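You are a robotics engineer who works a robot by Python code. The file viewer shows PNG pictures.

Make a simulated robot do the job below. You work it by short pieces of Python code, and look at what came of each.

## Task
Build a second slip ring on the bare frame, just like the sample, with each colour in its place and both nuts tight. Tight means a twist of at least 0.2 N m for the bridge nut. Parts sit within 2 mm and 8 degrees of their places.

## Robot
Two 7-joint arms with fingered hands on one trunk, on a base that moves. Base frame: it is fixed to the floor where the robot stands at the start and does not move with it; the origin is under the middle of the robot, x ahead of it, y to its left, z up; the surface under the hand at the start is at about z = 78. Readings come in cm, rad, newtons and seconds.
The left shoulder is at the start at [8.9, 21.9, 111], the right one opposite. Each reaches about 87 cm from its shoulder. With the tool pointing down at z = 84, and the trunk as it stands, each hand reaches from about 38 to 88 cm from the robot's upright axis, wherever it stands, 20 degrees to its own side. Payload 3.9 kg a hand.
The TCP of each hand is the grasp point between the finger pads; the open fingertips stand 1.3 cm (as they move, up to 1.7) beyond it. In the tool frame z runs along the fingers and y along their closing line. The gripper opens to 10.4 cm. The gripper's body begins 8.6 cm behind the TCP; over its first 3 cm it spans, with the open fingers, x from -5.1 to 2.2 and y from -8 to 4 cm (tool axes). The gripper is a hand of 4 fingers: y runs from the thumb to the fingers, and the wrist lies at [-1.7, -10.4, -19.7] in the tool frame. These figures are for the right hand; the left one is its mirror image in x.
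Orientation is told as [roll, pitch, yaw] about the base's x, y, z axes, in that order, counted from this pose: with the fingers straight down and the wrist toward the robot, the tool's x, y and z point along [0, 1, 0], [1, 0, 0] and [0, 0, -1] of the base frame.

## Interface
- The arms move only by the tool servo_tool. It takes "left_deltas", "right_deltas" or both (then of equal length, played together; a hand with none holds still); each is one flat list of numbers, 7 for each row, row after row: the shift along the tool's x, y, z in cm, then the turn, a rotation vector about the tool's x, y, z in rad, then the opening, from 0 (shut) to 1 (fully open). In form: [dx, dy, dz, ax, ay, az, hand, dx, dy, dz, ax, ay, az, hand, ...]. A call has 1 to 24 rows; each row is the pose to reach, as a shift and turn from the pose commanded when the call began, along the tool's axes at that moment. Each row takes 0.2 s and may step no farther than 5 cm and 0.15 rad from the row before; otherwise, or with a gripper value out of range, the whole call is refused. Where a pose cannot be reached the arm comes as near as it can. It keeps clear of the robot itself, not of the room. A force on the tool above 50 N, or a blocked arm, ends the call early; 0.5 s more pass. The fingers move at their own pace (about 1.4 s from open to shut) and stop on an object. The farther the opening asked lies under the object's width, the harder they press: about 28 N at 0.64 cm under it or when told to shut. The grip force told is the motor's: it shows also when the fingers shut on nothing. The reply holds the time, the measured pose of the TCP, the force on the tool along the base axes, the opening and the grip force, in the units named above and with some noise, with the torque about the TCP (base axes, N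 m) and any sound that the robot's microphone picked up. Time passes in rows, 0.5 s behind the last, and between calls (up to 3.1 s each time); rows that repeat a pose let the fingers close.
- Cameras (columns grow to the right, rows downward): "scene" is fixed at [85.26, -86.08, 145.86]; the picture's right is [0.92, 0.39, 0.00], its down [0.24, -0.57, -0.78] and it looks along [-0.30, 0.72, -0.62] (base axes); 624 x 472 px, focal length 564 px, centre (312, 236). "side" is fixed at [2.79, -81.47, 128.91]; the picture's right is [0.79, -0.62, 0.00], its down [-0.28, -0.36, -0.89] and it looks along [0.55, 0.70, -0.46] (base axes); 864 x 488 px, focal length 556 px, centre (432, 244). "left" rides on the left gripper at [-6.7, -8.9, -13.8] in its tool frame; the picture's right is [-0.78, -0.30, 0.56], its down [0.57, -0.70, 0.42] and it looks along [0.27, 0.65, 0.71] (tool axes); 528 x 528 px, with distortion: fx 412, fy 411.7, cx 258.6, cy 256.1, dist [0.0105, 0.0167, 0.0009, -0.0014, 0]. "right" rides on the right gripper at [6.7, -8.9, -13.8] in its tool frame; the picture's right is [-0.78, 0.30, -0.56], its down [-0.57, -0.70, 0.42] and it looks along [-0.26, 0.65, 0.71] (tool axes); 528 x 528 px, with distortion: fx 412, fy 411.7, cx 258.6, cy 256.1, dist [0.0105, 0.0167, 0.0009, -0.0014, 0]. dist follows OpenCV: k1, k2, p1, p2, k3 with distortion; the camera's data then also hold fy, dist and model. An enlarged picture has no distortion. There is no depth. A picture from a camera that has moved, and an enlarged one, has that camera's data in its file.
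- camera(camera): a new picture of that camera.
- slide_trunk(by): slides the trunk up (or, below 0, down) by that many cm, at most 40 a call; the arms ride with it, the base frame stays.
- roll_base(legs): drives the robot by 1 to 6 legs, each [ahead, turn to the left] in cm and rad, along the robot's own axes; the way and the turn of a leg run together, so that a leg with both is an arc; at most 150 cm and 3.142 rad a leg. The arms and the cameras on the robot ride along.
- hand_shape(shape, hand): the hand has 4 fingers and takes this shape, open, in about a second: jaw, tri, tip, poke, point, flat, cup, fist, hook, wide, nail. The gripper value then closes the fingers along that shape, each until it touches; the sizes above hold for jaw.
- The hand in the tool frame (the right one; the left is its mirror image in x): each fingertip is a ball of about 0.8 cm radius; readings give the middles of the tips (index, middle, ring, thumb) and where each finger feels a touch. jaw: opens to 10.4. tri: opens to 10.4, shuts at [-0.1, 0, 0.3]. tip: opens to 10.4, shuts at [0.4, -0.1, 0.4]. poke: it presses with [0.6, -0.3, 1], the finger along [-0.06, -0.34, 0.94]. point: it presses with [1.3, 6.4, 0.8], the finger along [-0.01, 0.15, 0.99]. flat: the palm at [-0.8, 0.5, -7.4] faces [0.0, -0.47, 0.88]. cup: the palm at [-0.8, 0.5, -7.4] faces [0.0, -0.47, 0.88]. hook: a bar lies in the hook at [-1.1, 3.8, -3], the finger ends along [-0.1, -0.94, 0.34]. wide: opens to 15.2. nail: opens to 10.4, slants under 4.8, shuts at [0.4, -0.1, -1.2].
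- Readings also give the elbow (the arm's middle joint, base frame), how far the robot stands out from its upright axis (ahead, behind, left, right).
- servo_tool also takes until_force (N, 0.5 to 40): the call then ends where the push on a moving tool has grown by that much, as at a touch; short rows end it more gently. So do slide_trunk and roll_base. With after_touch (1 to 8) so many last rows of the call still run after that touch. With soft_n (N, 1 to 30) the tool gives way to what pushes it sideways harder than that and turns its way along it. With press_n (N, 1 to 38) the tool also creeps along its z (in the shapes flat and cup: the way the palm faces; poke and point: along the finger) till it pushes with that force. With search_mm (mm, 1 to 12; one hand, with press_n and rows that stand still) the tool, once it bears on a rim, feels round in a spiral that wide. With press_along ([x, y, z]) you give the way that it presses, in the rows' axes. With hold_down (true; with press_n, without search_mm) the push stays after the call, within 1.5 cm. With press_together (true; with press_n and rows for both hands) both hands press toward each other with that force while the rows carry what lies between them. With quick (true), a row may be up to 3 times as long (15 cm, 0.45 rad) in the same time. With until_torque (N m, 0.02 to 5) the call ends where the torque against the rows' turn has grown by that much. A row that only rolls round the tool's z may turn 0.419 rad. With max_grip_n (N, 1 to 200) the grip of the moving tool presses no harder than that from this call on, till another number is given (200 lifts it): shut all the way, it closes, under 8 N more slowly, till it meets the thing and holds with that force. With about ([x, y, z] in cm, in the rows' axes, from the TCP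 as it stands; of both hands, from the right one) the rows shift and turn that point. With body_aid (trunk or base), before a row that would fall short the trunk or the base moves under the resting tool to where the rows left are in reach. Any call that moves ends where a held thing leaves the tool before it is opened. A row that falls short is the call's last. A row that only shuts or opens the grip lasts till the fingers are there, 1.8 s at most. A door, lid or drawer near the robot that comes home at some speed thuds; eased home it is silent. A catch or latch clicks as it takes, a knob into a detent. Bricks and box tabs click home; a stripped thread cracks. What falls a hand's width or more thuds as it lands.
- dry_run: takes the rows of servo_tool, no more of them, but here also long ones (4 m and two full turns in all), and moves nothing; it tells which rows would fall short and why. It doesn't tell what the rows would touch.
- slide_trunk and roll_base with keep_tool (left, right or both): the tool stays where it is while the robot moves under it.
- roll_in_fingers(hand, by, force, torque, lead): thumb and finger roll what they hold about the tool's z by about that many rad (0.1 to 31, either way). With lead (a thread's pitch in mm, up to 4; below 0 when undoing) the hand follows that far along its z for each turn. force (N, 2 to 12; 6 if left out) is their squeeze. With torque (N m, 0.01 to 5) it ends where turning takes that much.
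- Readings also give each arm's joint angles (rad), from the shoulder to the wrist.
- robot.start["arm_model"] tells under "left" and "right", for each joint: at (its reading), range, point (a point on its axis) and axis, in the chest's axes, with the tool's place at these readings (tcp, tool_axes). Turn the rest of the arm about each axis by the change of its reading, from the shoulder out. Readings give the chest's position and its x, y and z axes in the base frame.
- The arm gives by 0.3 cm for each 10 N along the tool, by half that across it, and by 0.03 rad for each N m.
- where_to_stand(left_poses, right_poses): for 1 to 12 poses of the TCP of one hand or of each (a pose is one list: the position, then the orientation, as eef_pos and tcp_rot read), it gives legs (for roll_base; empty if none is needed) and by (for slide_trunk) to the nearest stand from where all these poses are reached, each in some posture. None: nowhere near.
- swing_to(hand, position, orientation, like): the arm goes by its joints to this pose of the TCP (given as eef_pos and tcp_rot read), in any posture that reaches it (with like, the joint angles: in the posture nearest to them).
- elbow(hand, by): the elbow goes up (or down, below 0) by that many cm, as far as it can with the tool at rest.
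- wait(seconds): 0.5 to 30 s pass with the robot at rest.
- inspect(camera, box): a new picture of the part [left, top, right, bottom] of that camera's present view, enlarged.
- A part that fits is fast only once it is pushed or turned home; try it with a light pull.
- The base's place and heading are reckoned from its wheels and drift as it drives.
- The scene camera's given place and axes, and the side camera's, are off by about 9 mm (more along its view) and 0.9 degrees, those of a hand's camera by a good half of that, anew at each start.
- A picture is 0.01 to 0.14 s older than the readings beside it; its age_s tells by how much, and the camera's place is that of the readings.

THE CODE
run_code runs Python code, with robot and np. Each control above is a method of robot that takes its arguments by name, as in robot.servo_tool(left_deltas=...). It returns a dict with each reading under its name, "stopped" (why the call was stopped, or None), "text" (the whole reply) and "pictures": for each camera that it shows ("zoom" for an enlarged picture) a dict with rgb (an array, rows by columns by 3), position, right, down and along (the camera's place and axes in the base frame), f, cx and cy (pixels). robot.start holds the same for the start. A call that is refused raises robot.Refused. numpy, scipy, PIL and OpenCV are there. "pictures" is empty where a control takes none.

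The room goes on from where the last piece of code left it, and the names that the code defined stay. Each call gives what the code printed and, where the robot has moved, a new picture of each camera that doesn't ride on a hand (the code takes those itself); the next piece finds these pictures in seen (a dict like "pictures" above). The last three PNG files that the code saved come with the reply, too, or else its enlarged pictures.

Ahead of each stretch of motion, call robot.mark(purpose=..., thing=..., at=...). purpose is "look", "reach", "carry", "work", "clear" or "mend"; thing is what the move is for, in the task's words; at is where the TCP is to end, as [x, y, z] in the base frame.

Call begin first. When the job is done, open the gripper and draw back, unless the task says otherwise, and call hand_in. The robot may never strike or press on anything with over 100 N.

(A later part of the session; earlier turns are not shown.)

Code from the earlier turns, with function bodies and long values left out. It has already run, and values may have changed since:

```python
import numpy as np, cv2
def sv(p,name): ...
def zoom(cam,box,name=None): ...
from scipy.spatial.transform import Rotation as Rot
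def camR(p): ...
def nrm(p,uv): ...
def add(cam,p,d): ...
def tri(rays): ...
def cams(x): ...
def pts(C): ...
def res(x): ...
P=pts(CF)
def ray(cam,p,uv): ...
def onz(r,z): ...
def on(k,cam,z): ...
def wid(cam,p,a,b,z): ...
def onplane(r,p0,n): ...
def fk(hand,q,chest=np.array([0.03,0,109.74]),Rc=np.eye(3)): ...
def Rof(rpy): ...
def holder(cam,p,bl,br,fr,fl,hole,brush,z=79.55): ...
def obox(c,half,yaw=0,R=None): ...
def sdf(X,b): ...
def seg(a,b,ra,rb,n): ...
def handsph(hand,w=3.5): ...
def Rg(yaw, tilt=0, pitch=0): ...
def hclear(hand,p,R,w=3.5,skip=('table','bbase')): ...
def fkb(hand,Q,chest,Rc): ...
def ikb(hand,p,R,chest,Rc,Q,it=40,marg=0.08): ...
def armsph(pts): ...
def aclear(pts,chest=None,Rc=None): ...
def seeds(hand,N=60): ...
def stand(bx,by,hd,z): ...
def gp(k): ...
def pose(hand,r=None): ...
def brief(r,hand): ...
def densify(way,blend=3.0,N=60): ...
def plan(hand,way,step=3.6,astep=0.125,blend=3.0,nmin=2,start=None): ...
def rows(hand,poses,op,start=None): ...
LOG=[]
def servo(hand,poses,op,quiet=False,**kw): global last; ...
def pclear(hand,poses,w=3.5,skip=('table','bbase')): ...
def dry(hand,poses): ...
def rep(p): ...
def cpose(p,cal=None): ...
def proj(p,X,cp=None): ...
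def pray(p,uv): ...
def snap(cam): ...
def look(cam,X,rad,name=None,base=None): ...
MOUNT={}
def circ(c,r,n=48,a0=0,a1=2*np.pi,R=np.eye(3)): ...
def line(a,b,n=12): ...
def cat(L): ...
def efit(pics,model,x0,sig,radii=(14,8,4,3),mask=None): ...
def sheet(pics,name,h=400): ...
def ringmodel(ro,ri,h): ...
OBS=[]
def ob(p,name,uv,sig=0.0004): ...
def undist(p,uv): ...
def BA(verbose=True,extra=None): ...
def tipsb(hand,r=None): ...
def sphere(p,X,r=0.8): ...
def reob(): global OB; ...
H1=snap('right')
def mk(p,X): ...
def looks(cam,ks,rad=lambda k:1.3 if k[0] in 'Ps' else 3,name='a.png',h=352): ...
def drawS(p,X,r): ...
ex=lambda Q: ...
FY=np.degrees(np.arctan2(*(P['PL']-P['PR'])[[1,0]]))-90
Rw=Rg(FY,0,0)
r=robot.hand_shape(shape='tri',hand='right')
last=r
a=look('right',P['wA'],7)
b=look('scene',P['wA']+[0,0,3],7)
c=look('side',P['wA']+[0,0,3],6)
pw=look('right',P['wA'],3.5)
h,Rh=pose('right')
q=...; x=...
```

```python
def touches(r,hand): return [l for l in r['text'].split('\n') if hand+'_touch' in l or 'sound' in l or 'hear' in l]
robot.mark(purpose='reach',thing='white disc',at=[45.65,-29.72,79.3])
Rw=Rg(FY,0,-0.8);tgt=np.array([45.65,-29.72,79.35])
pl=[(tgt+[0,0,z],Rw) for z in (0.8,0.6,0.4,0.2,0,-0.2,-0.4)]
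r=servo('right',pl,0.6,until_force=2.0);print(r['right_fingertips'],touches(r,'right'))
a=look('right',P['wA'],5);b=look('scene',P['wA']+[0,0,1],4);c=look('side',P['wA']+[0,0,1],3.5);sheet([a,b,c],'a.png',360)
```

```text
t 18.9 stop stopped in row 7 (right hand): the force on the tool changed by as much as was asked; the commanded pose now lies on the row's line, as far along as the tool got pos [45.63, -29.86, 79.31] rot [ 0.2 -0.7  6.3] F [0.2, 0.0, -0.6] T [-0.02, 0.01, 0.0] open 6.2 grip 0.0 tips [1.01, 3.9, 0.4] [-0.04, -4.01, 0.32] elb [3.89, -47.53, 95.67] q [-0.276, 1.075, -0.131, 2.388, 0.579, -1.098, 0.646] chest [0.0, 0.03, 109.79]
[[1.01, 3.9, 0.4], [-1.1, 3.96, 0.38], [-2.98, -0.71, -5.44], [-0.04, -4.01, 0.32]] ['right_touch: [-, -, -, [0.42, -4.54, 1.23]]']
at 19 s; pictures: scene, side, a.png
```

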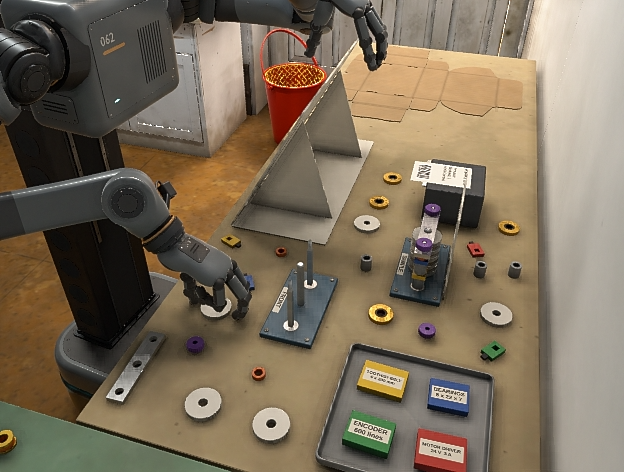

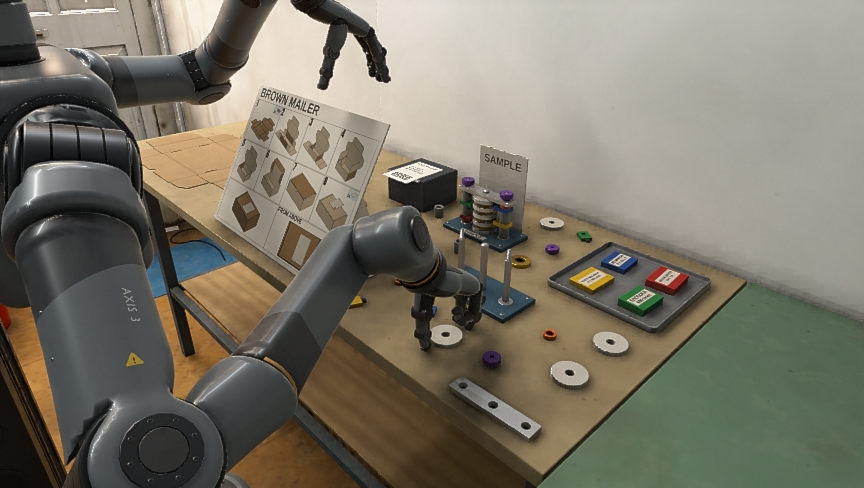

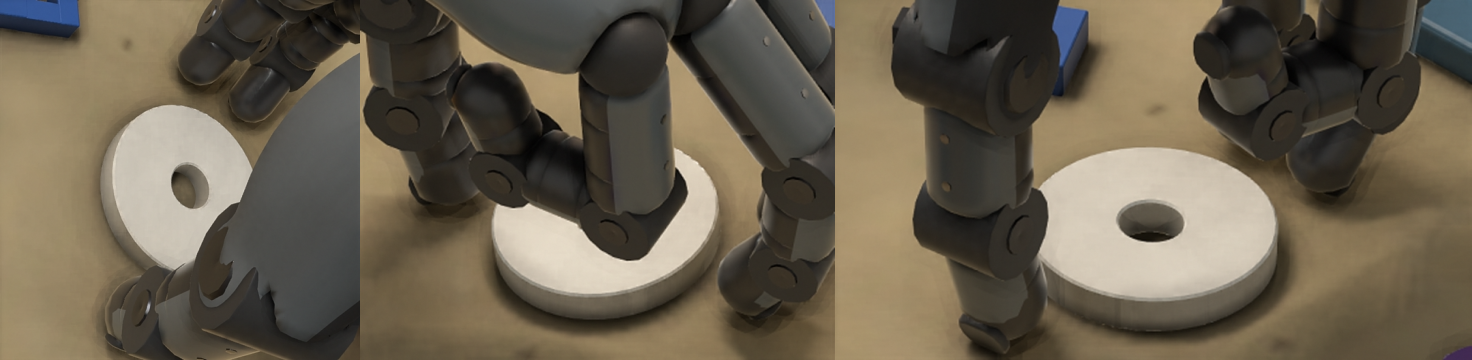

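```python
h,Rh=pose('right')
r=servo('right',[(h,Rh)]*2,0.0,max_grip_n=8);print(r['right_fingertips'],touches(r,'right'))
a=look('right',P['wA'],5);b=look('scene',P['wA']+[0,0,1],4);c=look('side',P['wA']+[0,0,1],3.5);sheet([a,b,c],'a.png',360)
```

```text
t 20.8 stop None pos [45.63, -29.85, 79.33] rot [ 0.2 -0.7  6.3] F [0.8, -0.7, 1.3] T [-0.02, 0.01, 0.02] open 4.09 grip 7.0 tips [0.93, 2.63, 0.45] [0.0, -3.25, 0.29] elb [3.49, -47.61, 95.7] q [-0.281, 1.075, -0.127, 2.389, 0.579, -1.096, 0.646] chest [0.0, 0.03, 109.8]
[[0.93, 2.63, 0.45], [-1.09, 2.7, 0.32], [-3.01, -0.77, -5.91], [0.0, -3.25, 0.29]] ['right_touch: [[0.72, 2.14, 0.63], [-0.89, 2.09, 0.61], -, [-0.01, -2.57, 0.48]]']
at 21 s; pictures: scene, side, a.png
```

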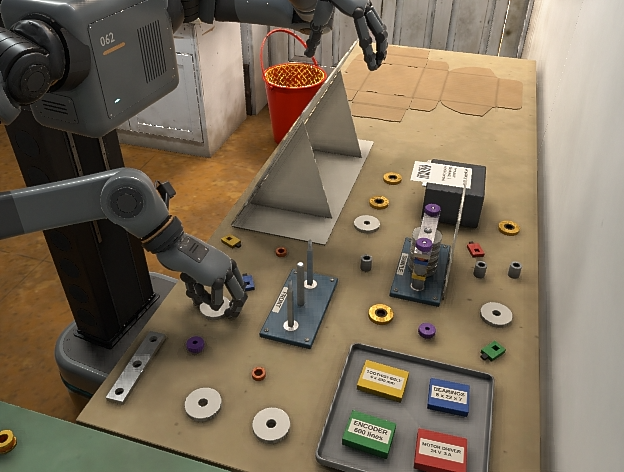

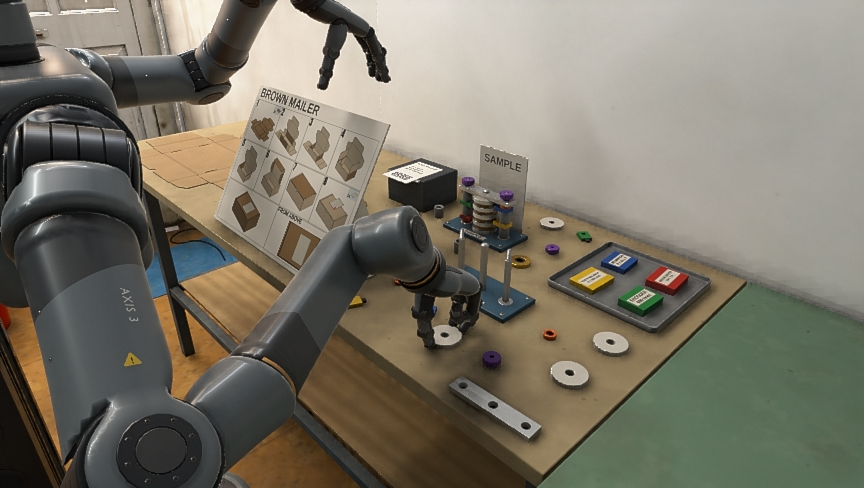

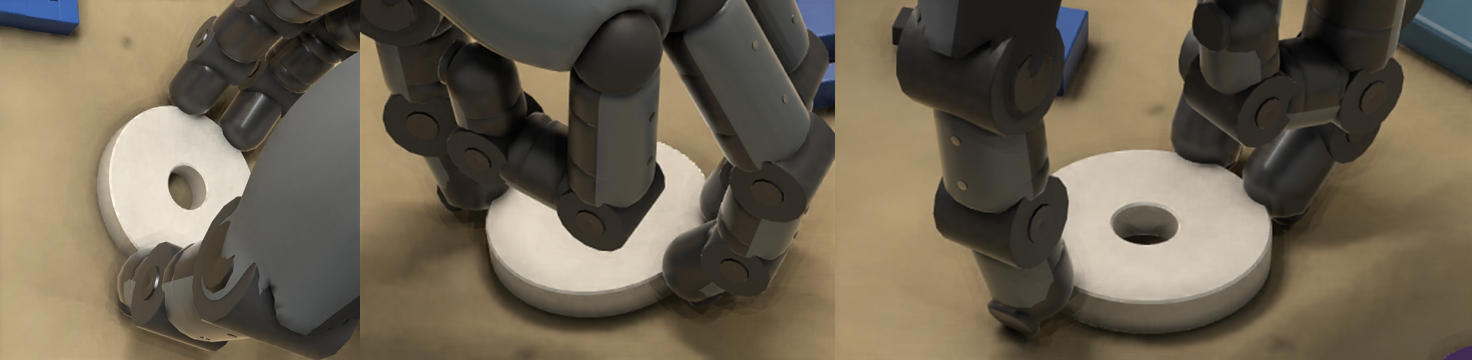

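```python
_look0=look
def look(cam,X,rad,name=None):
    p=_look0(cam,X,rad,name)
    if p is not None and cam in('left','right'):
        h,Rh=pose(cam);p['rep0']=rep(p);Rm=Rh@MOUNT[cam][1];p['position']=h+Rh@MOUNT[cam][0];p['right'],p['down'],p['along']=Rm.T;p['tool']=(h,Rh)
    return p
def totool(hand,X): h,Rh=pose(hand);return (np.array(X)-h)@Rh
def tobase(hand,X): h,Rh=pose(hand);return np.array(X)@Rh.T+h
pw=look('right',tobase('right',[0,-0.14,0.52]),3.3)
x,q=efit([pw],ringmodel(2.47,0.65,0.8),np.r_[tobase('right',[0,-0.14,0.52]),0,0,0,0],[5,5,5,1e-4,1e-4,1e-4,1],radii=(40,25,12,6,3));print('on table',x.round(3),q,totool('right',x[:3]))
robot.mark(purpose='carry',thing='white disc',at=[58.2,-24.0,81.5])
h,Rh=pose('right')
r=servo('right',[(h+[0,0,z],Rh) for z in (0.6,1.4,2.4)],0.0);print(r['right_fingertips'],touches(r,'right'))
if r['right_opening']>3.5:
    h,Rh=pose('right');tgt=P['PC']+[0,0,1.9]-Rh@[0,-0.14,0.52]
    pl=plan('right',[(np.r_[h[:2]+[2,1],tgt[2]+0.8],Rh),(tgt+[-4,-0.8,0.6],Rh),(tgt,Rh)],step=2.6)
    r=servo('right',pl,0.0);print(r['right_fingertips'],touches(r,'right'))
c0=tobase('right',[0,-0.14,0.52])
a=look('right',c0,3.6);b=look('scene',c0-[0,0,1],4);c=look('side',c0-[0,0,1],3.5)
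x,q=efit([a],ringmodel(2.47,0.65,0.8),np.r_[c0,0,0,0,0],[5,5,5,0.1,0.1,1e-4,1],radii=(40,25,12,6,3));print('held',x.round(3),q,totool('right',x[:3]))
sheet([a,b,c],'a.png',360)
```

```text
on table [ 4.5562e+01 -3.0054e+01  7.8816e+01  0.0000e+00  0.0000e+00 -0.0000e+00
 -8.0000e-03] [0.86] [-0.19650268 -0.09574909  0.51262392]
t 21.8 stop None pos [45.41, -29.58, 81.88] rot [ 0.2 -0.9  6.3] F [-0.4, 0.5, -0.2] T [-0.02, -0.01, 0.02] open 3.28 grip 7.6 tips [0.93, 2.18, 0.38] [0.02, -2.81, 0.31] elb [4.0, -48.0, 96.46] q [-0.272, 1.1, -0.068, 2.433, 0.641, -1.147, 0.653] chest [0.0, 0.03, 109.79]
[[0.93, 2.18, 0.38], [-1.1, 2.15, 0.33], [-2.99, -0.49, -6.43], [0.02, -2.81, 0.31]] ['right_touch: [[0.55, 1.69, 0.63], [-0.92, 1.64, 0.54], -, [-0.61, -3.03, 1.26]]']
held [ 4.4898e+01 -2.9824e+01  8.1107e+01 -5.3000e-02 -1.3800e-01 -0.0000e+00
 -8.0000e-03] [0.86] [-0.1881586  -0.54745492  0.7641765 ]
at 22 s; pictures: scene, side, a.png
```

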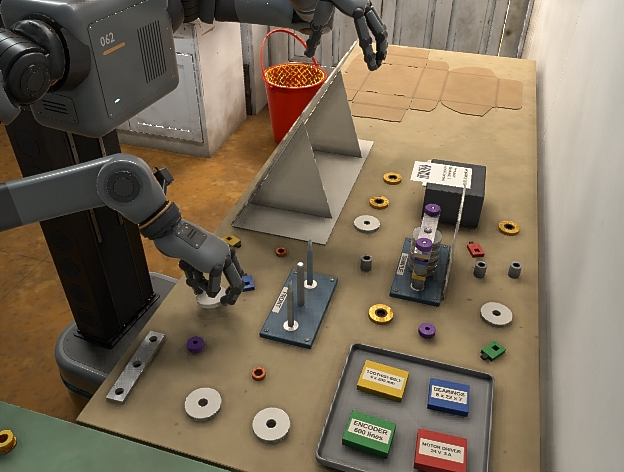

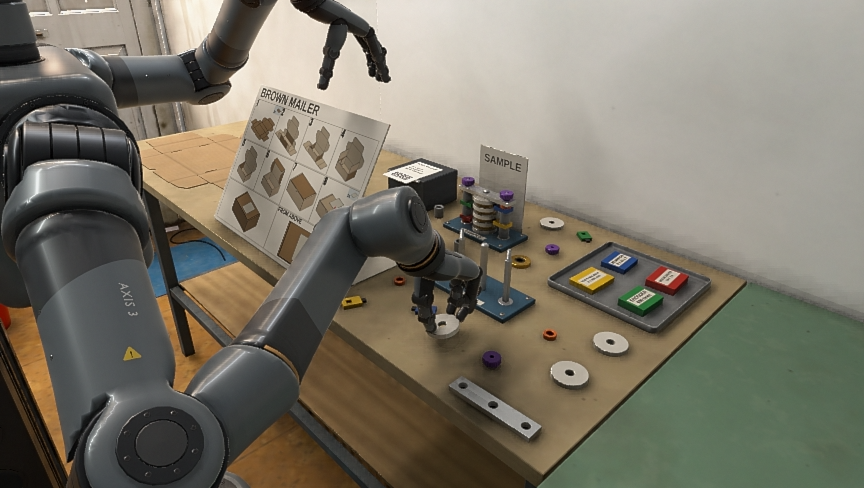

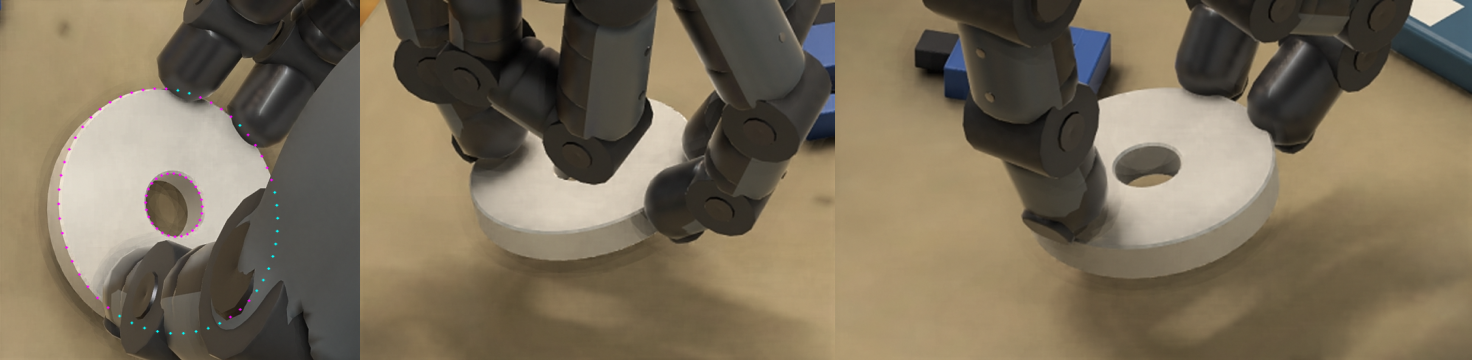

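```python
c0=x[:3].copy()
a=look('right',c0,3.6);b=look('scene',c0+[-2,0,0.3],1.8);c=look('side',c0+[-2,0,0.3],1.8)
x,q=efit([a],ringmodel(2.47,0.65,0.8),x,[5,5,5,0.1,0.1,1e-4,1],radii=(25,12,6,3));print('held',x.round(3),q,totool('right',x[:3]))
sheet([a,b,c],'a.png',360)
```

```text
held [ 4.4902e+01 -2.9825e+01  8.1101e+01 -5.4000e-02 -1.3700e-01 -0.0000e+00
 -7.0000e-03] [0.87] [-0.1904669  -0.54331357  0.77072302]
at 22 s; pictures: a.png
```

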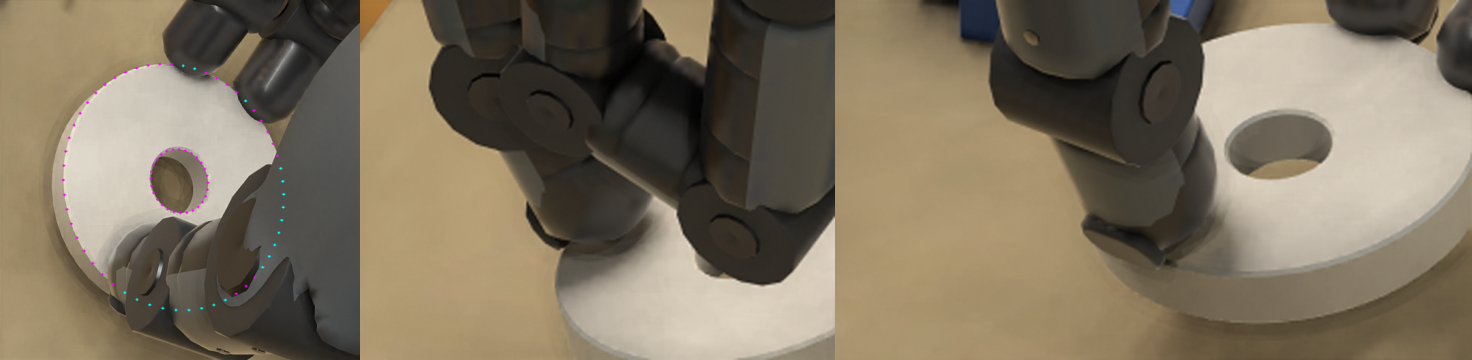

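```python
robot.mark(purpose='mend',thing='white disc',at=[45.4,-29.6,79.9])
h,Rh=pose('right')
r=servo('right',[(h+[0,0,-z],Rh) for z in (0.6,1.2,1.6,1.9,2.2)],0.0,until_force=1.5)
h,Rh=pose('right');Rw=Rg(FY,0,0)
r=servo('right',[(h,Rh),(h,Rh),(h+[0,0,0.3],Rw),(h+[0,0,0.7],Rw)],0.7)
r=robot.hand_shape(shape='nail',hand='right');last=r;brief(r,'right')
a=look('right',P['wA'],3.8);b=look('scene',P['wA'],4);c=look('side',P['wA'],3.5)
for p in (a,b,c):
    x,q=efit([p],ringmodel(2.47,0.65,0.8),np.r_[44.9,-29.8,78.8,0,0,0,0],[5,5,1e-3,1e-4,1e-4,1e-4,1],radii=(40,25,12,6,3));print(x.round(3),q)
sheet([a,b,c],'a.png',360)
```

```text
t 23.5 stop stopped in row 5 (right hand): the force on the tool changed by as much as was asked; the commanded pose now lies on the row's line, as far along as the tool got pos [45.5, -29.72, 80.0] rot [ 0.2 -0.7  6.3] F [0.5, 0.2, 0.9] T [-0.02, -0.01, -0.02] open 3.26 grip 8.2 tips [0.93, 2.18, 0.38] [0.02, -2.81, 0.31] elb [3.68, -47.83, 95.56] q [-0.278, 1.08, -0.112, 2.402, 0.595, -1.11, 0.646] chest [0.0, 0.02, 109.79]
t 25.7 stop None pos [45.52, -29.83, 80.64] rot [ 0.1 -0.2  5.7] F [0.7, -0.2, 0.6] T [0.0, 0.05, 0.01] open 7.3 grip 0.2 tips [1.06, 4.42, 0.47] [0.03, -4.66, 0.3] elb [3.84, -48.06, 96.28] q [-0.267, 1.089, -0.101, 2.414, 0.611, -1.14, 0.658] chest [0.0, 0.02, 109.8]
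t 26.6 stop None pos [45.53, -29.83, 80.63] rot [ 0.  -0.3  5.8] F [0.0, 0.2, 0.0] T [0.03, 0.02, 0.0] open 9.42 grip 0.0 tips [1.24, 5.43, 0.4] [0.0, -5.99, 0.09] elb [3.84, -48.06, 96.28] q [-0.267, 1.089, -0.101, 2.414, 0.609, -1.14, 0.658] chest [0.0, 0.02, 109.8]
[ 4.5118e+01 -3.0150e+01  7.8800e+01  0.0000e+00 -0.0000e+00  0.0000e+00
 -7.0000e-03] [0.99]
[ 4.5152e+01 -2.9857e+01  7.8800e+01 -0.0000e+00 -0.0000e+00 -0.0000e+00
  4.2000e-02] [0.75]
[ 4.5034e+01 -2.9853e+01  7.8800e+01 -0.0000e+00 -0.0000e+00 -0.0000e+00
  2.9000e-02] [0.8]
at 28 s; pictures: scene, side, a.png
```

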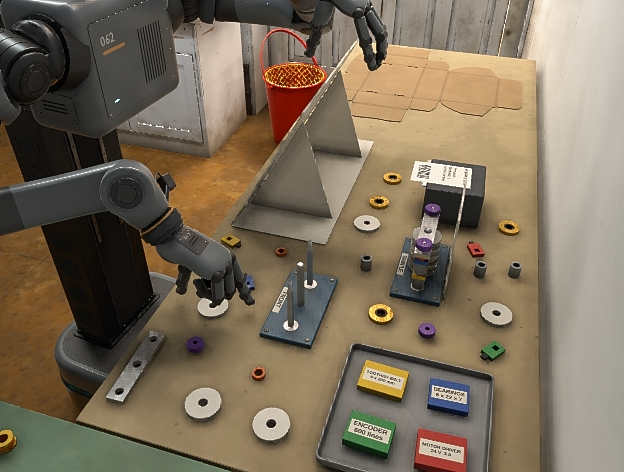

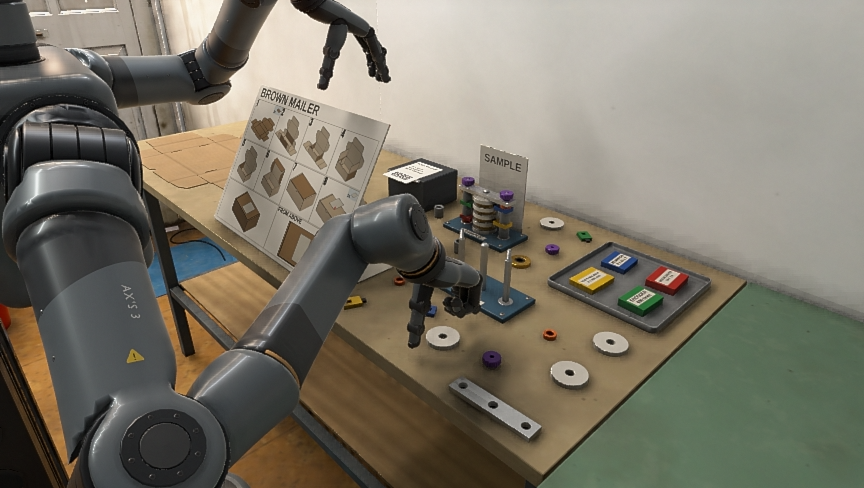

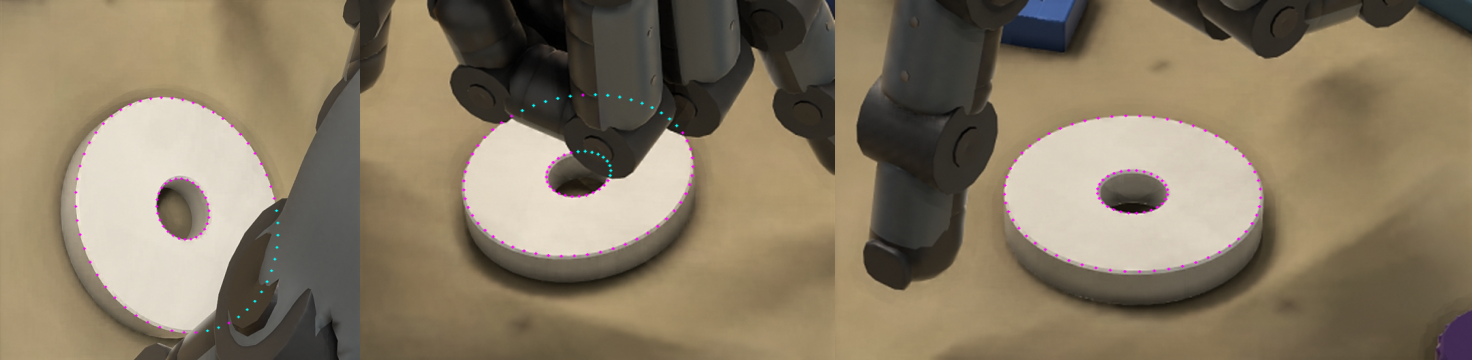

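```python
MOUNT['right']=(MOUNT['right'][0]+[0.2,-0.04,0],MOUNT['right'][1])
P['wA']=np.array([45.07,-29.93,78.82]);OBS[:]=[o for o in OBS if o[3]!='wA']
robot.mark(purpose='reach',thing='white disc',at=[45.2,-30.4,78.3])
Rw=Rg(FY,0,0);tgt=np.r_[(P['wA']-Rw@[0.5,-0.1,0])[:2],80.3]
r=servo('right',plan('right',[(tgt,Rw)],nmin=6),5.6/10.4);print(r['right_fingertips'],touches(r,'right'))
a=look('right',P['wA'],5);b=look('scene',P['wA']+[0,0,1],4);c=look('side',P['wA']+[0,0,1],3.5);sheet([a,b,c],'a.png',360)
```

```text
t 29.7 stop None pos [45.24, -30.33, 80.35] rot [-0.1  0.1  6.3] F [0.0, 0.8, 0.1] T [0.0, 0.01, 0.02] open 5.59 grip 0.1 tips [0.97, 3.48, -0.63] [0.0, -3.73, -0.76] elb [3.7, -47.91, 96.58] q [-0.284, 1.094, -0.087, 2.407, 0.628, -1.127, 0.635] chest [0.0, 0.02, 109.8]
[[0.97, 3.48, -0.63], [-1.09, -0.44, -4.64], [-3.09, -0.75, -5.32], [0.0, -3.73, -0.76]] []
at 30 s; pictures: scene, side, a.png
```

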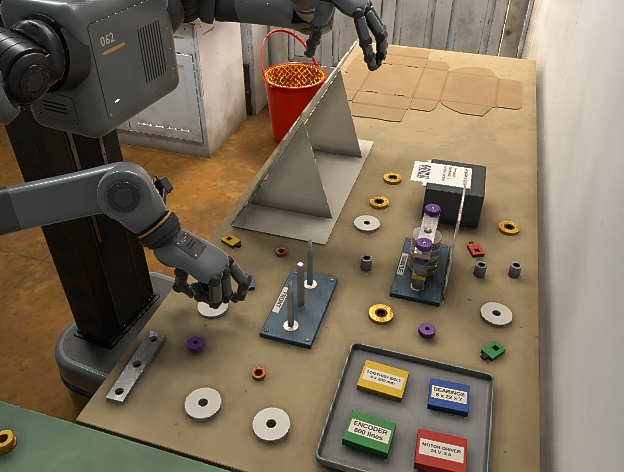

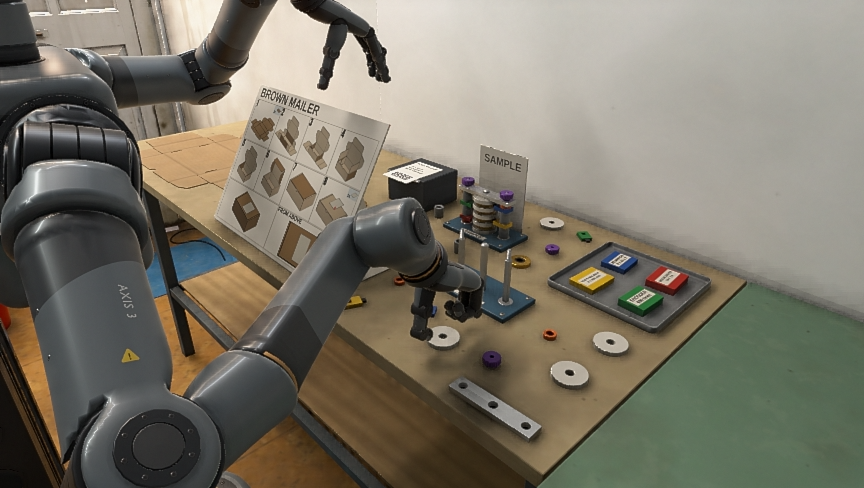

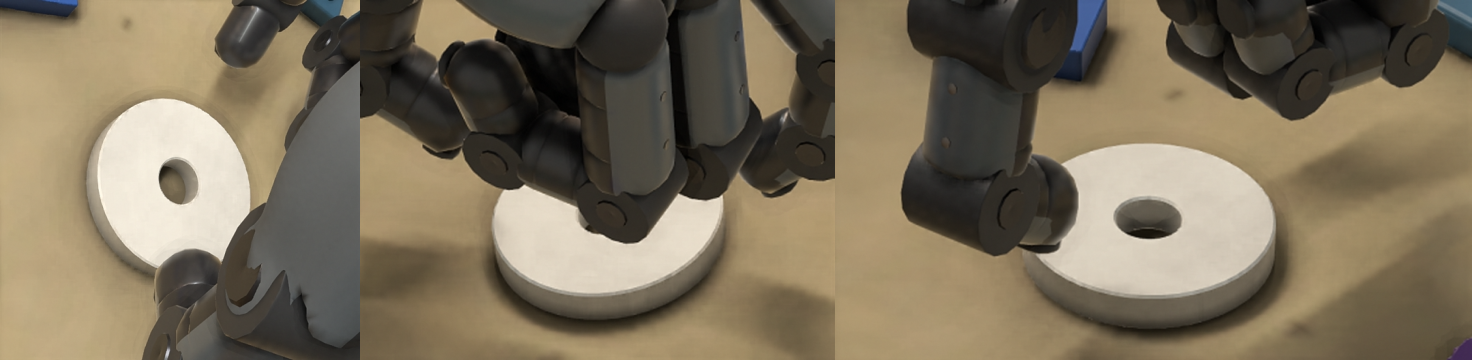

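```python
p=look('right',P['wA'],3.6)
x,q=efit([p],ringmodel(2.47,0.65,0.8),np.r_[P['wA'],0,0,0,0],[5,5,5,1e-4,1e-4,1e-4,1],radii=(25,12,6,3));print(x.round(3),q)
Rw=Rg(FY,0,-0.8);tgt=np.r_[(x[:3]-Rw@[0.48,-0.14,-0.8])[:2],78.0]
pl=[(tgt+[0,0,z],Rw) for z in (1.9,1.4,0.9,0.5,0.2,-0.1,-0.4,-0.7)]
r=servo('right',pl,5.1/10.4,until_force=3.0);print(r['right_fingertips'],touches(r,'right'))
a=look('right',P['wA'],5);b=look('scene',P['wA']+[0,0,1],4);c=look('side',P['wA']+[0,0,1],3.5);sheet([a,b,c],'a.png',360)
```

```text
[ 4.4977e+01 -2.9894e+01  7.8905e+01  0.0000e+00 -0.0000e+00  0.0000e+00
 -9.0000e-03] [0.97]
t 31.2 stop stopped in row 5 (right hand): the force on the tool changed by as much as was asked; the commanded pose now lies on the row's line, as far along as the tool got pos [45.12, -30.25, 78.77] rot [-0.3 -0.9  5.8] F [0.7, 0.3, 0.4] T [0.0, -0.01, 0.01] open 5.33 grip 7.5 tips [1.04, 2.72, -0.91] [0.15, -2.93, -1.04] elb [2.6, -46.97, 95.86] q [-0.309, 1.065, -0.122, 2.389, 0.552, -1.086, 0.641] chest [-0.01, 0.03, 109.79]
[[1.04, 2.72, -0.91], [-1.09, -0.39, -4.94], [-3.05, -0.69, -5.81], [0.15, -2.93, -1.04]] []
at 31 s; pictures: scene, side, a.png
```

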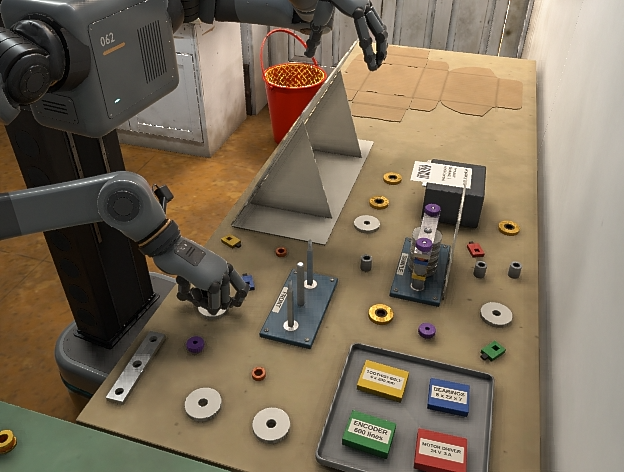

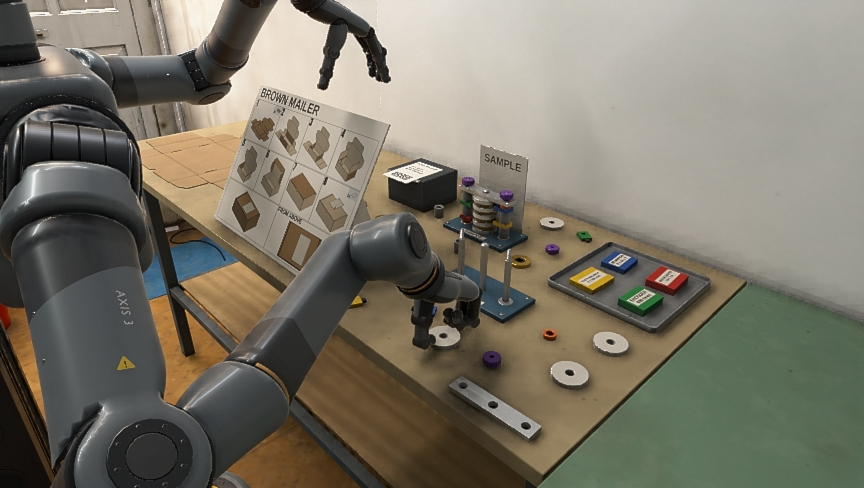

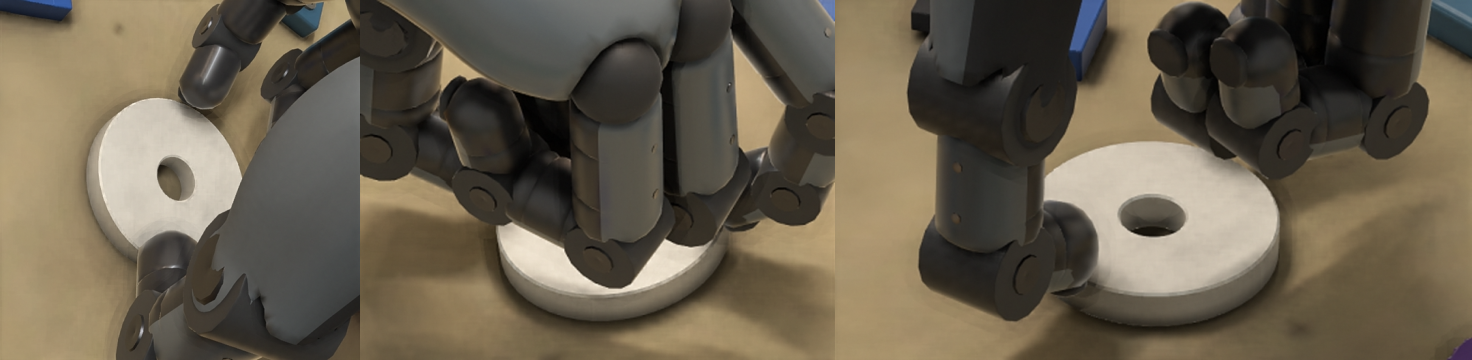

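```python
robot.mark(purpose='mend',thing='white disc',at=[45.2,-30.3,78.3])
h,Rh=pose('right')
r=servo('right',[(h+[0,0,0.45],Rw)]*3,5.65/10.4);print(r['right_fingertips'],touches(r,'right'))
p=look('right',P['wA'],3.6)
x,q=efit([p],ringmodel(2.47,0.65,0.8),np.r_[P['wA'],0,0,0,0],[5,5,5,1e-4,1e-4,1e-4,1],radii=(25,12,6,3));print(x.round(3),q)
t=np.array(r['right_fingertips']);gap=np.linalg.norm(t[0]-t[3])-1.6;print('gap',gap)
if gap>5.4 and r['right_gripper_force']<1:
    tgt=np.r_[(x[:3]-Rw@((t[0]+t[3])/2))[:2],78.3]
    pl=[(tgt+[0,0,z],Rw) for z in (0.7,0.4,0.1,-0.2,-0.5,-0.8)]
    r=servo('right',pl,5.65/10.4,until_force=3.5);print(r['right_fingertips'],touches(r,'right'))
a=look('right',P['wA'],5);b=look('scene',P['wA']+[0,0,1],4);c=look('side',P['wA']+[0,0,1],3.5);sheet([a,b,c],'a.png',360)
```

```text
t 31.9 stop None pos [45.12, -30.27, 79.22] rot [ 0.2 -0.6  6.3] F [-0.7, 0.4, 0.7] T [-0.04, 0.03, 0.02] open 5.6 grip 0.0 tips [0.96, 3.48, -0.58] [0.06, -3.65, -0.73] elb [2.89, -47.45, 95.62] q [-0.314, 1.073, -0.098, 2.398, 0.588, -1.086, 0.628] chest [0.01, 0.02, 109.79]
[[0.96, 3.48, -0.58], [-1.08, -0.44, -4.6], [-2.97, -0.7, -5.44], [0.06, -3.65, -0.73]] []
[ 4.5151e+01 -2.9801e+01  7.8749e+01  0.0000e+00  0.0000e+00 -0.0000e+00
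 -8.0000e-03] [0.95]
gap 5.588143014715275
t 33.6 stop stopped in row 6 (right hand): the force on the tool changed by as much as was asked; the commanded pose now lies on the row's line, as far along as the tool got pos [45.38, -30.34, 78.35] rot [-0.1 -0.7  6.1] F [0.3, -0.4, 1.4] T [0.01, 0.03, 0.0] open 5.6 grip 0.0 tips [0.96, 3.48, -0.58] [0.06, -3.65, -0.73] elb [2.78, -47.46, 95.54] q [-0.3, 1.061, -0.134, 2.375, 0.553, -1.077, 0.635] chest [-0.02, 0.03, 109.79]
[[0.96, 3.48, -0.58], [-1.08, -0.44, -4.6], [-2.97, -0.7, -5.44], [0.06, -3.65, -0.73]] ['right_touch: [-, -, -, [0.52, -3.51, 0.27]]']
at 34 s; pictures: scene, side, a.png
```

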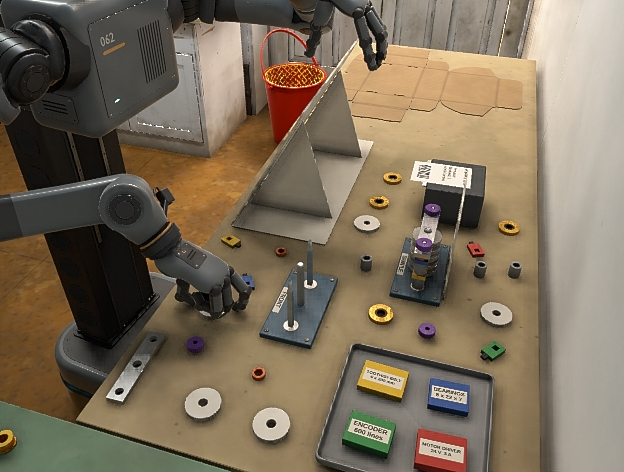

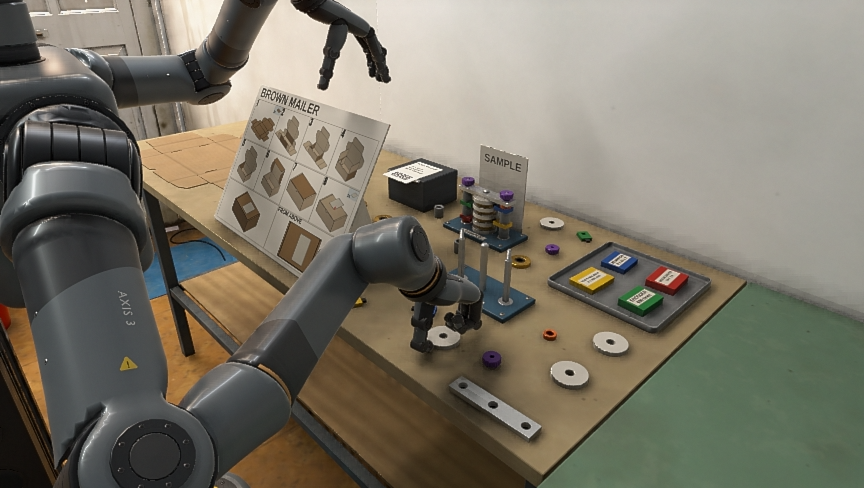

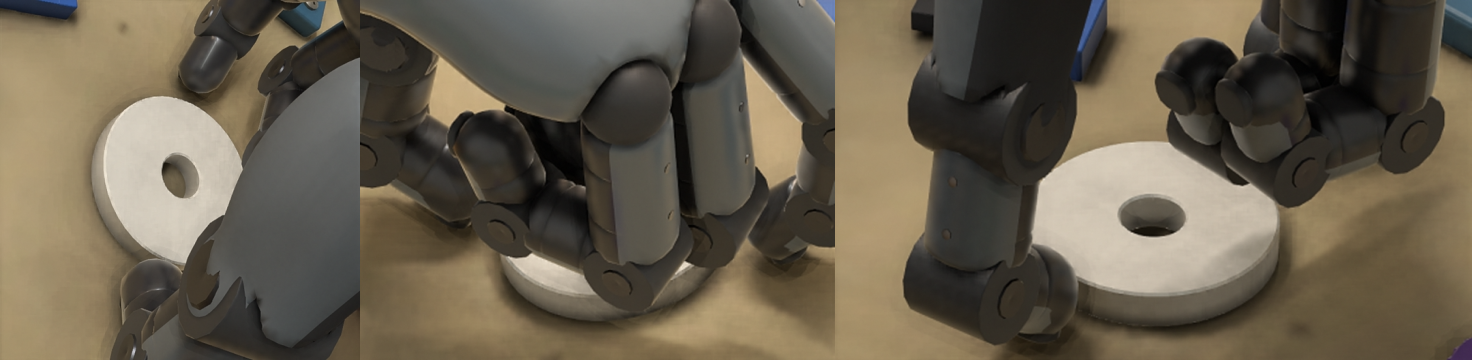

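```python
h,Rh=pose('right')
r=servo('right',[(h+[0,0,-z],Rh) for z in (0.15,0.3,0.3,0.3)],5.05/10.4,max_grip_n=6);print(r['right_fingertips'],touches(r,'right'))
a=look('right',P['wA'],5);b=look('scene',P['wA']+[0,0,1],4);c=look('side',P['wA']+[0,0,1],3.5);sheet([a,b,c],'a.png',360)
```

```text
t 34.9 stop None pos [45.34, -30.34, 78.04] rot [-0.1 -0.7  6.1] F [-0.7, 0.9, 1.8] T [0.03, 0.03, 0.03] open 5.34 grip 5.9 tips [1.02, 2.98, -0.84] [0.02, -3.19, -0.95] elb [2.74, -47.17, 95.33] q [-0.302, 1.058, -0.138, 2.368, 0.546, -1.07, 0.632] chest [-0.01, 0.03, 109.79]
[[1.02, 2.98, -0.84], [-1.1, -0.31, -5.46], [-3.02, -0.59, -6.18], [0.02, -3.19, -0.95]] ['right_touch: [[0.83, 2.31, -0.67], -, -, [0.25, -2.65, -0.52]]']
at 35 s; pictures: scene, side, a.png
```

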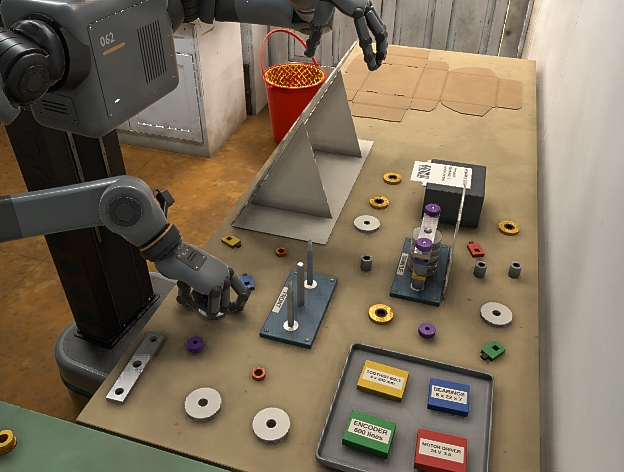

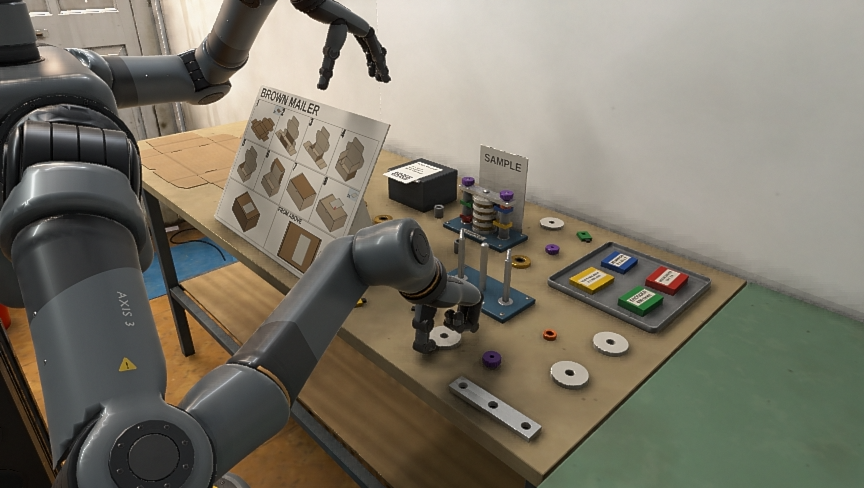

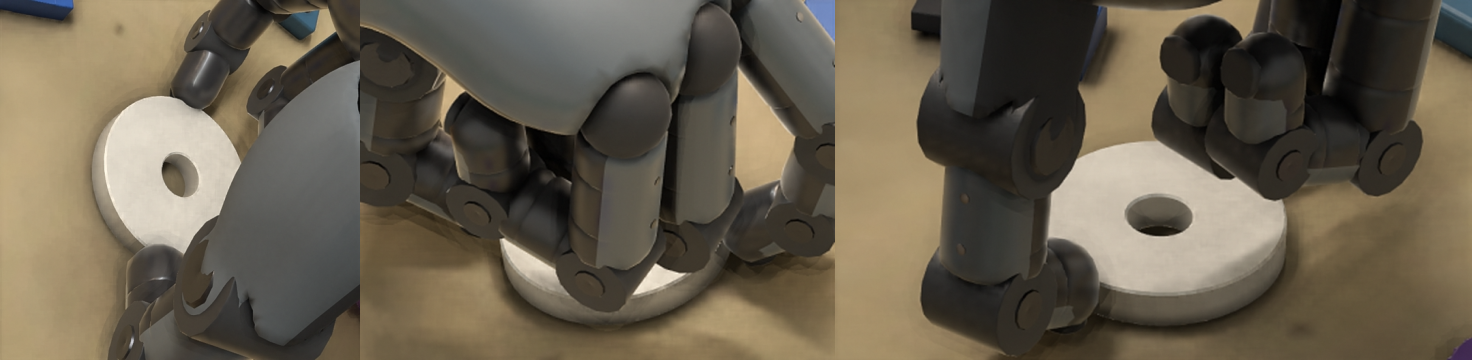

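```python
robot.mark(purpose='carry',thing='white disc',at=[58.3,-24.5,83.0])
h,Rh=pose('right')
r=servo('right',[(h+[0,0,z],Rh) for z in (0.5,1.2,2.0)],0.0);print(r['right_fingertips'],touches(r,'right'))
c0=tobase('right',[0.53,-0.15,-0.7])
a=look('right',c0,3.6);b=look('scene',c0,4);c=look('side',c0,3.5)
x,q=efit([a],ringmodel(2.47,0.65,0.8),np.r_[c0,0,0,0,0],[5,5,5,0.3,0.3,1e-4,1],radii=(40,25,12,6,3));print('held',x.round(3),q,totool('right',x[:3]))
sheet([a,b,c],'a.png',360)
```

```text
t 35.9 stop None pos [45.39, -30.42, 79.89] rot [-0.1 -0.7  5.9] F [-0.8, 0.5, -0.5] T [0.02, 0.01, -0.01] open 5.29 grip 6.0 tips [1.02, 3.04, -0.87] [0.02, -3.19, -0.95] elb [3.05, -47.74, 96.11] q [-0.298, 1.079, -0.091, 2.403, 0.595, -1.108, 0.637] chest [0.0, 0.02, 109.79]
[[1.02, 3.04, -0.87], [-1.04, -0.17, -5.75], [-3.02, -0.46, -6.55], [0.02, -3.19, -0.95]] ['right_touch: [[0.82, 2.37, -0.71], -, -, [0.17, -2.49, -0.74]]']
held [ 4.5293e+01 -2.9965e+01  8.0689e+01  1.6000e-02 -7.0000e-03  0.0000e+00
 -9.0000e-03] [0.89] [ 0.46144461 -0.03975257 -0.80063499]
at 36 s; pictures: scene, side, a.png
```

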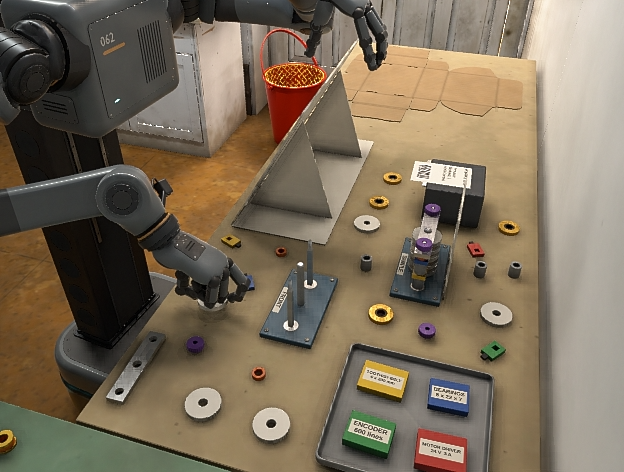

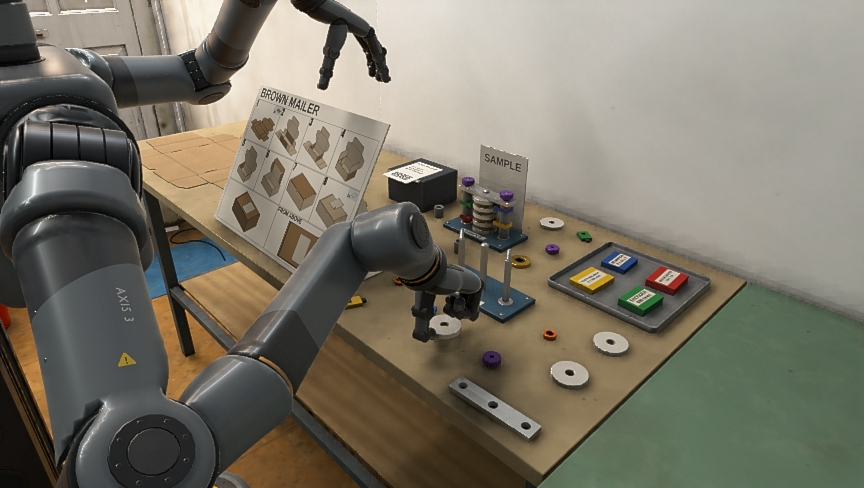

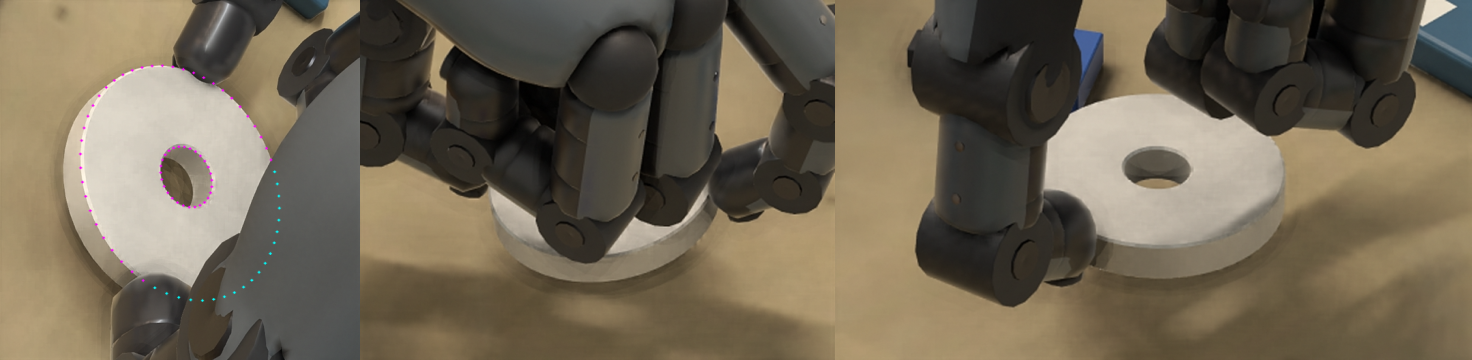

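```python
def held_pose(x,hand='right'):
    h,Rh=pose(hand);return totool(hand,x[:3]),Rh.T@Rot.from_rotvec([x[3],x[4],0]).apply([0,0,1.])
def level(R,n):
    v=R@n;ax=np.cross(v,[0,0,1.]);return Rot.from_rotvec(ax/max(np.linalg.norm(ax),1e-9)*np.arcsin(np.linalg.norm(ax))).as_matrix()@R
ct,nt=held_pose(x);print(ct,nt)
h,Rh=pose('right');Rp=level(Rg(FY+25,0,-0.7),nt);tgt=P['PC']+[0,0,2.0]-Rp@ct
pl=plan('right',[(np.r_[h[:2]+[2.0,0.8],tgt[2]+0.5],Rg(FY+12,0,-0.7)),(tgt+[-3,-1,0.8],Rp),(tgt,Rp)],step=2.8)
print(pclear('right',pl,5))
r=servo('right',pl,0.0);print(r['right_fingertips'],touches(r,'right'),tgt)
c0=tobase('right',ct)
a=look('right',c0,3.6);b=look('scene',c0-[0,0,1],4);c=look('side',c0-[0,0,1],3.5)
x,q=efit([a],ringmodel(2.47,0.65,0.8),np.r_[c0,0,0,0,0],[5,5,5,0.3,0.3,1e-4,1],radii=(25,12,6,3));print('held',x.round(3),q,totool('right',x[:3]))
sheet([a,b,c],'a.png',360);H2=snap('right');sv(H2,'b.png')
```

```text
[ 0.46144461 -0.03975257 -0.80063499] [-0.01674898  0.00435617 -0.99985024]
(np.float64(-0.0), 'posts', 7, 10)
t 38.3 stop None pos [58.37, -24.31, 88.91] rot [-0.6 -0.3 30.9] F [-0.6, 0.4, -0.4] T [-0.01, 0.04, 0.01] open 5.3 grip 6.3 tips [1.02, 3.04, -0.87] [0.02, -3.19, -0.95] elb [19.78, -46.52, 99.48] q [0.466, 1.105, -0.361, 2.033, 1.127, -1.206, 0.201] chest [0.02, 0.02, 109.8]
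[[1.02, 3.04, -0.87], [-1.04, -0.17, -5.75], [-3.02, -0.46, -6.55], [0.02, -3.19, -0.95]] ['right_touch: [[0.91, 2.27, -0.65], -, -, [0.06, -2.42, -0.79]]'] [ 58.44247367 -24.38887992  88.77534367]
held [ 5.8087e+01 -2.3937e+01  8.9698e+01  1.0000e-02  5.0000e-03 -0.0000e+00
 -3.0000e-03] [0.9] [ 0.45706611 -0.04716718 -0.79373331]
at 38 s; pictures: scene, side, a.png, b.png
```

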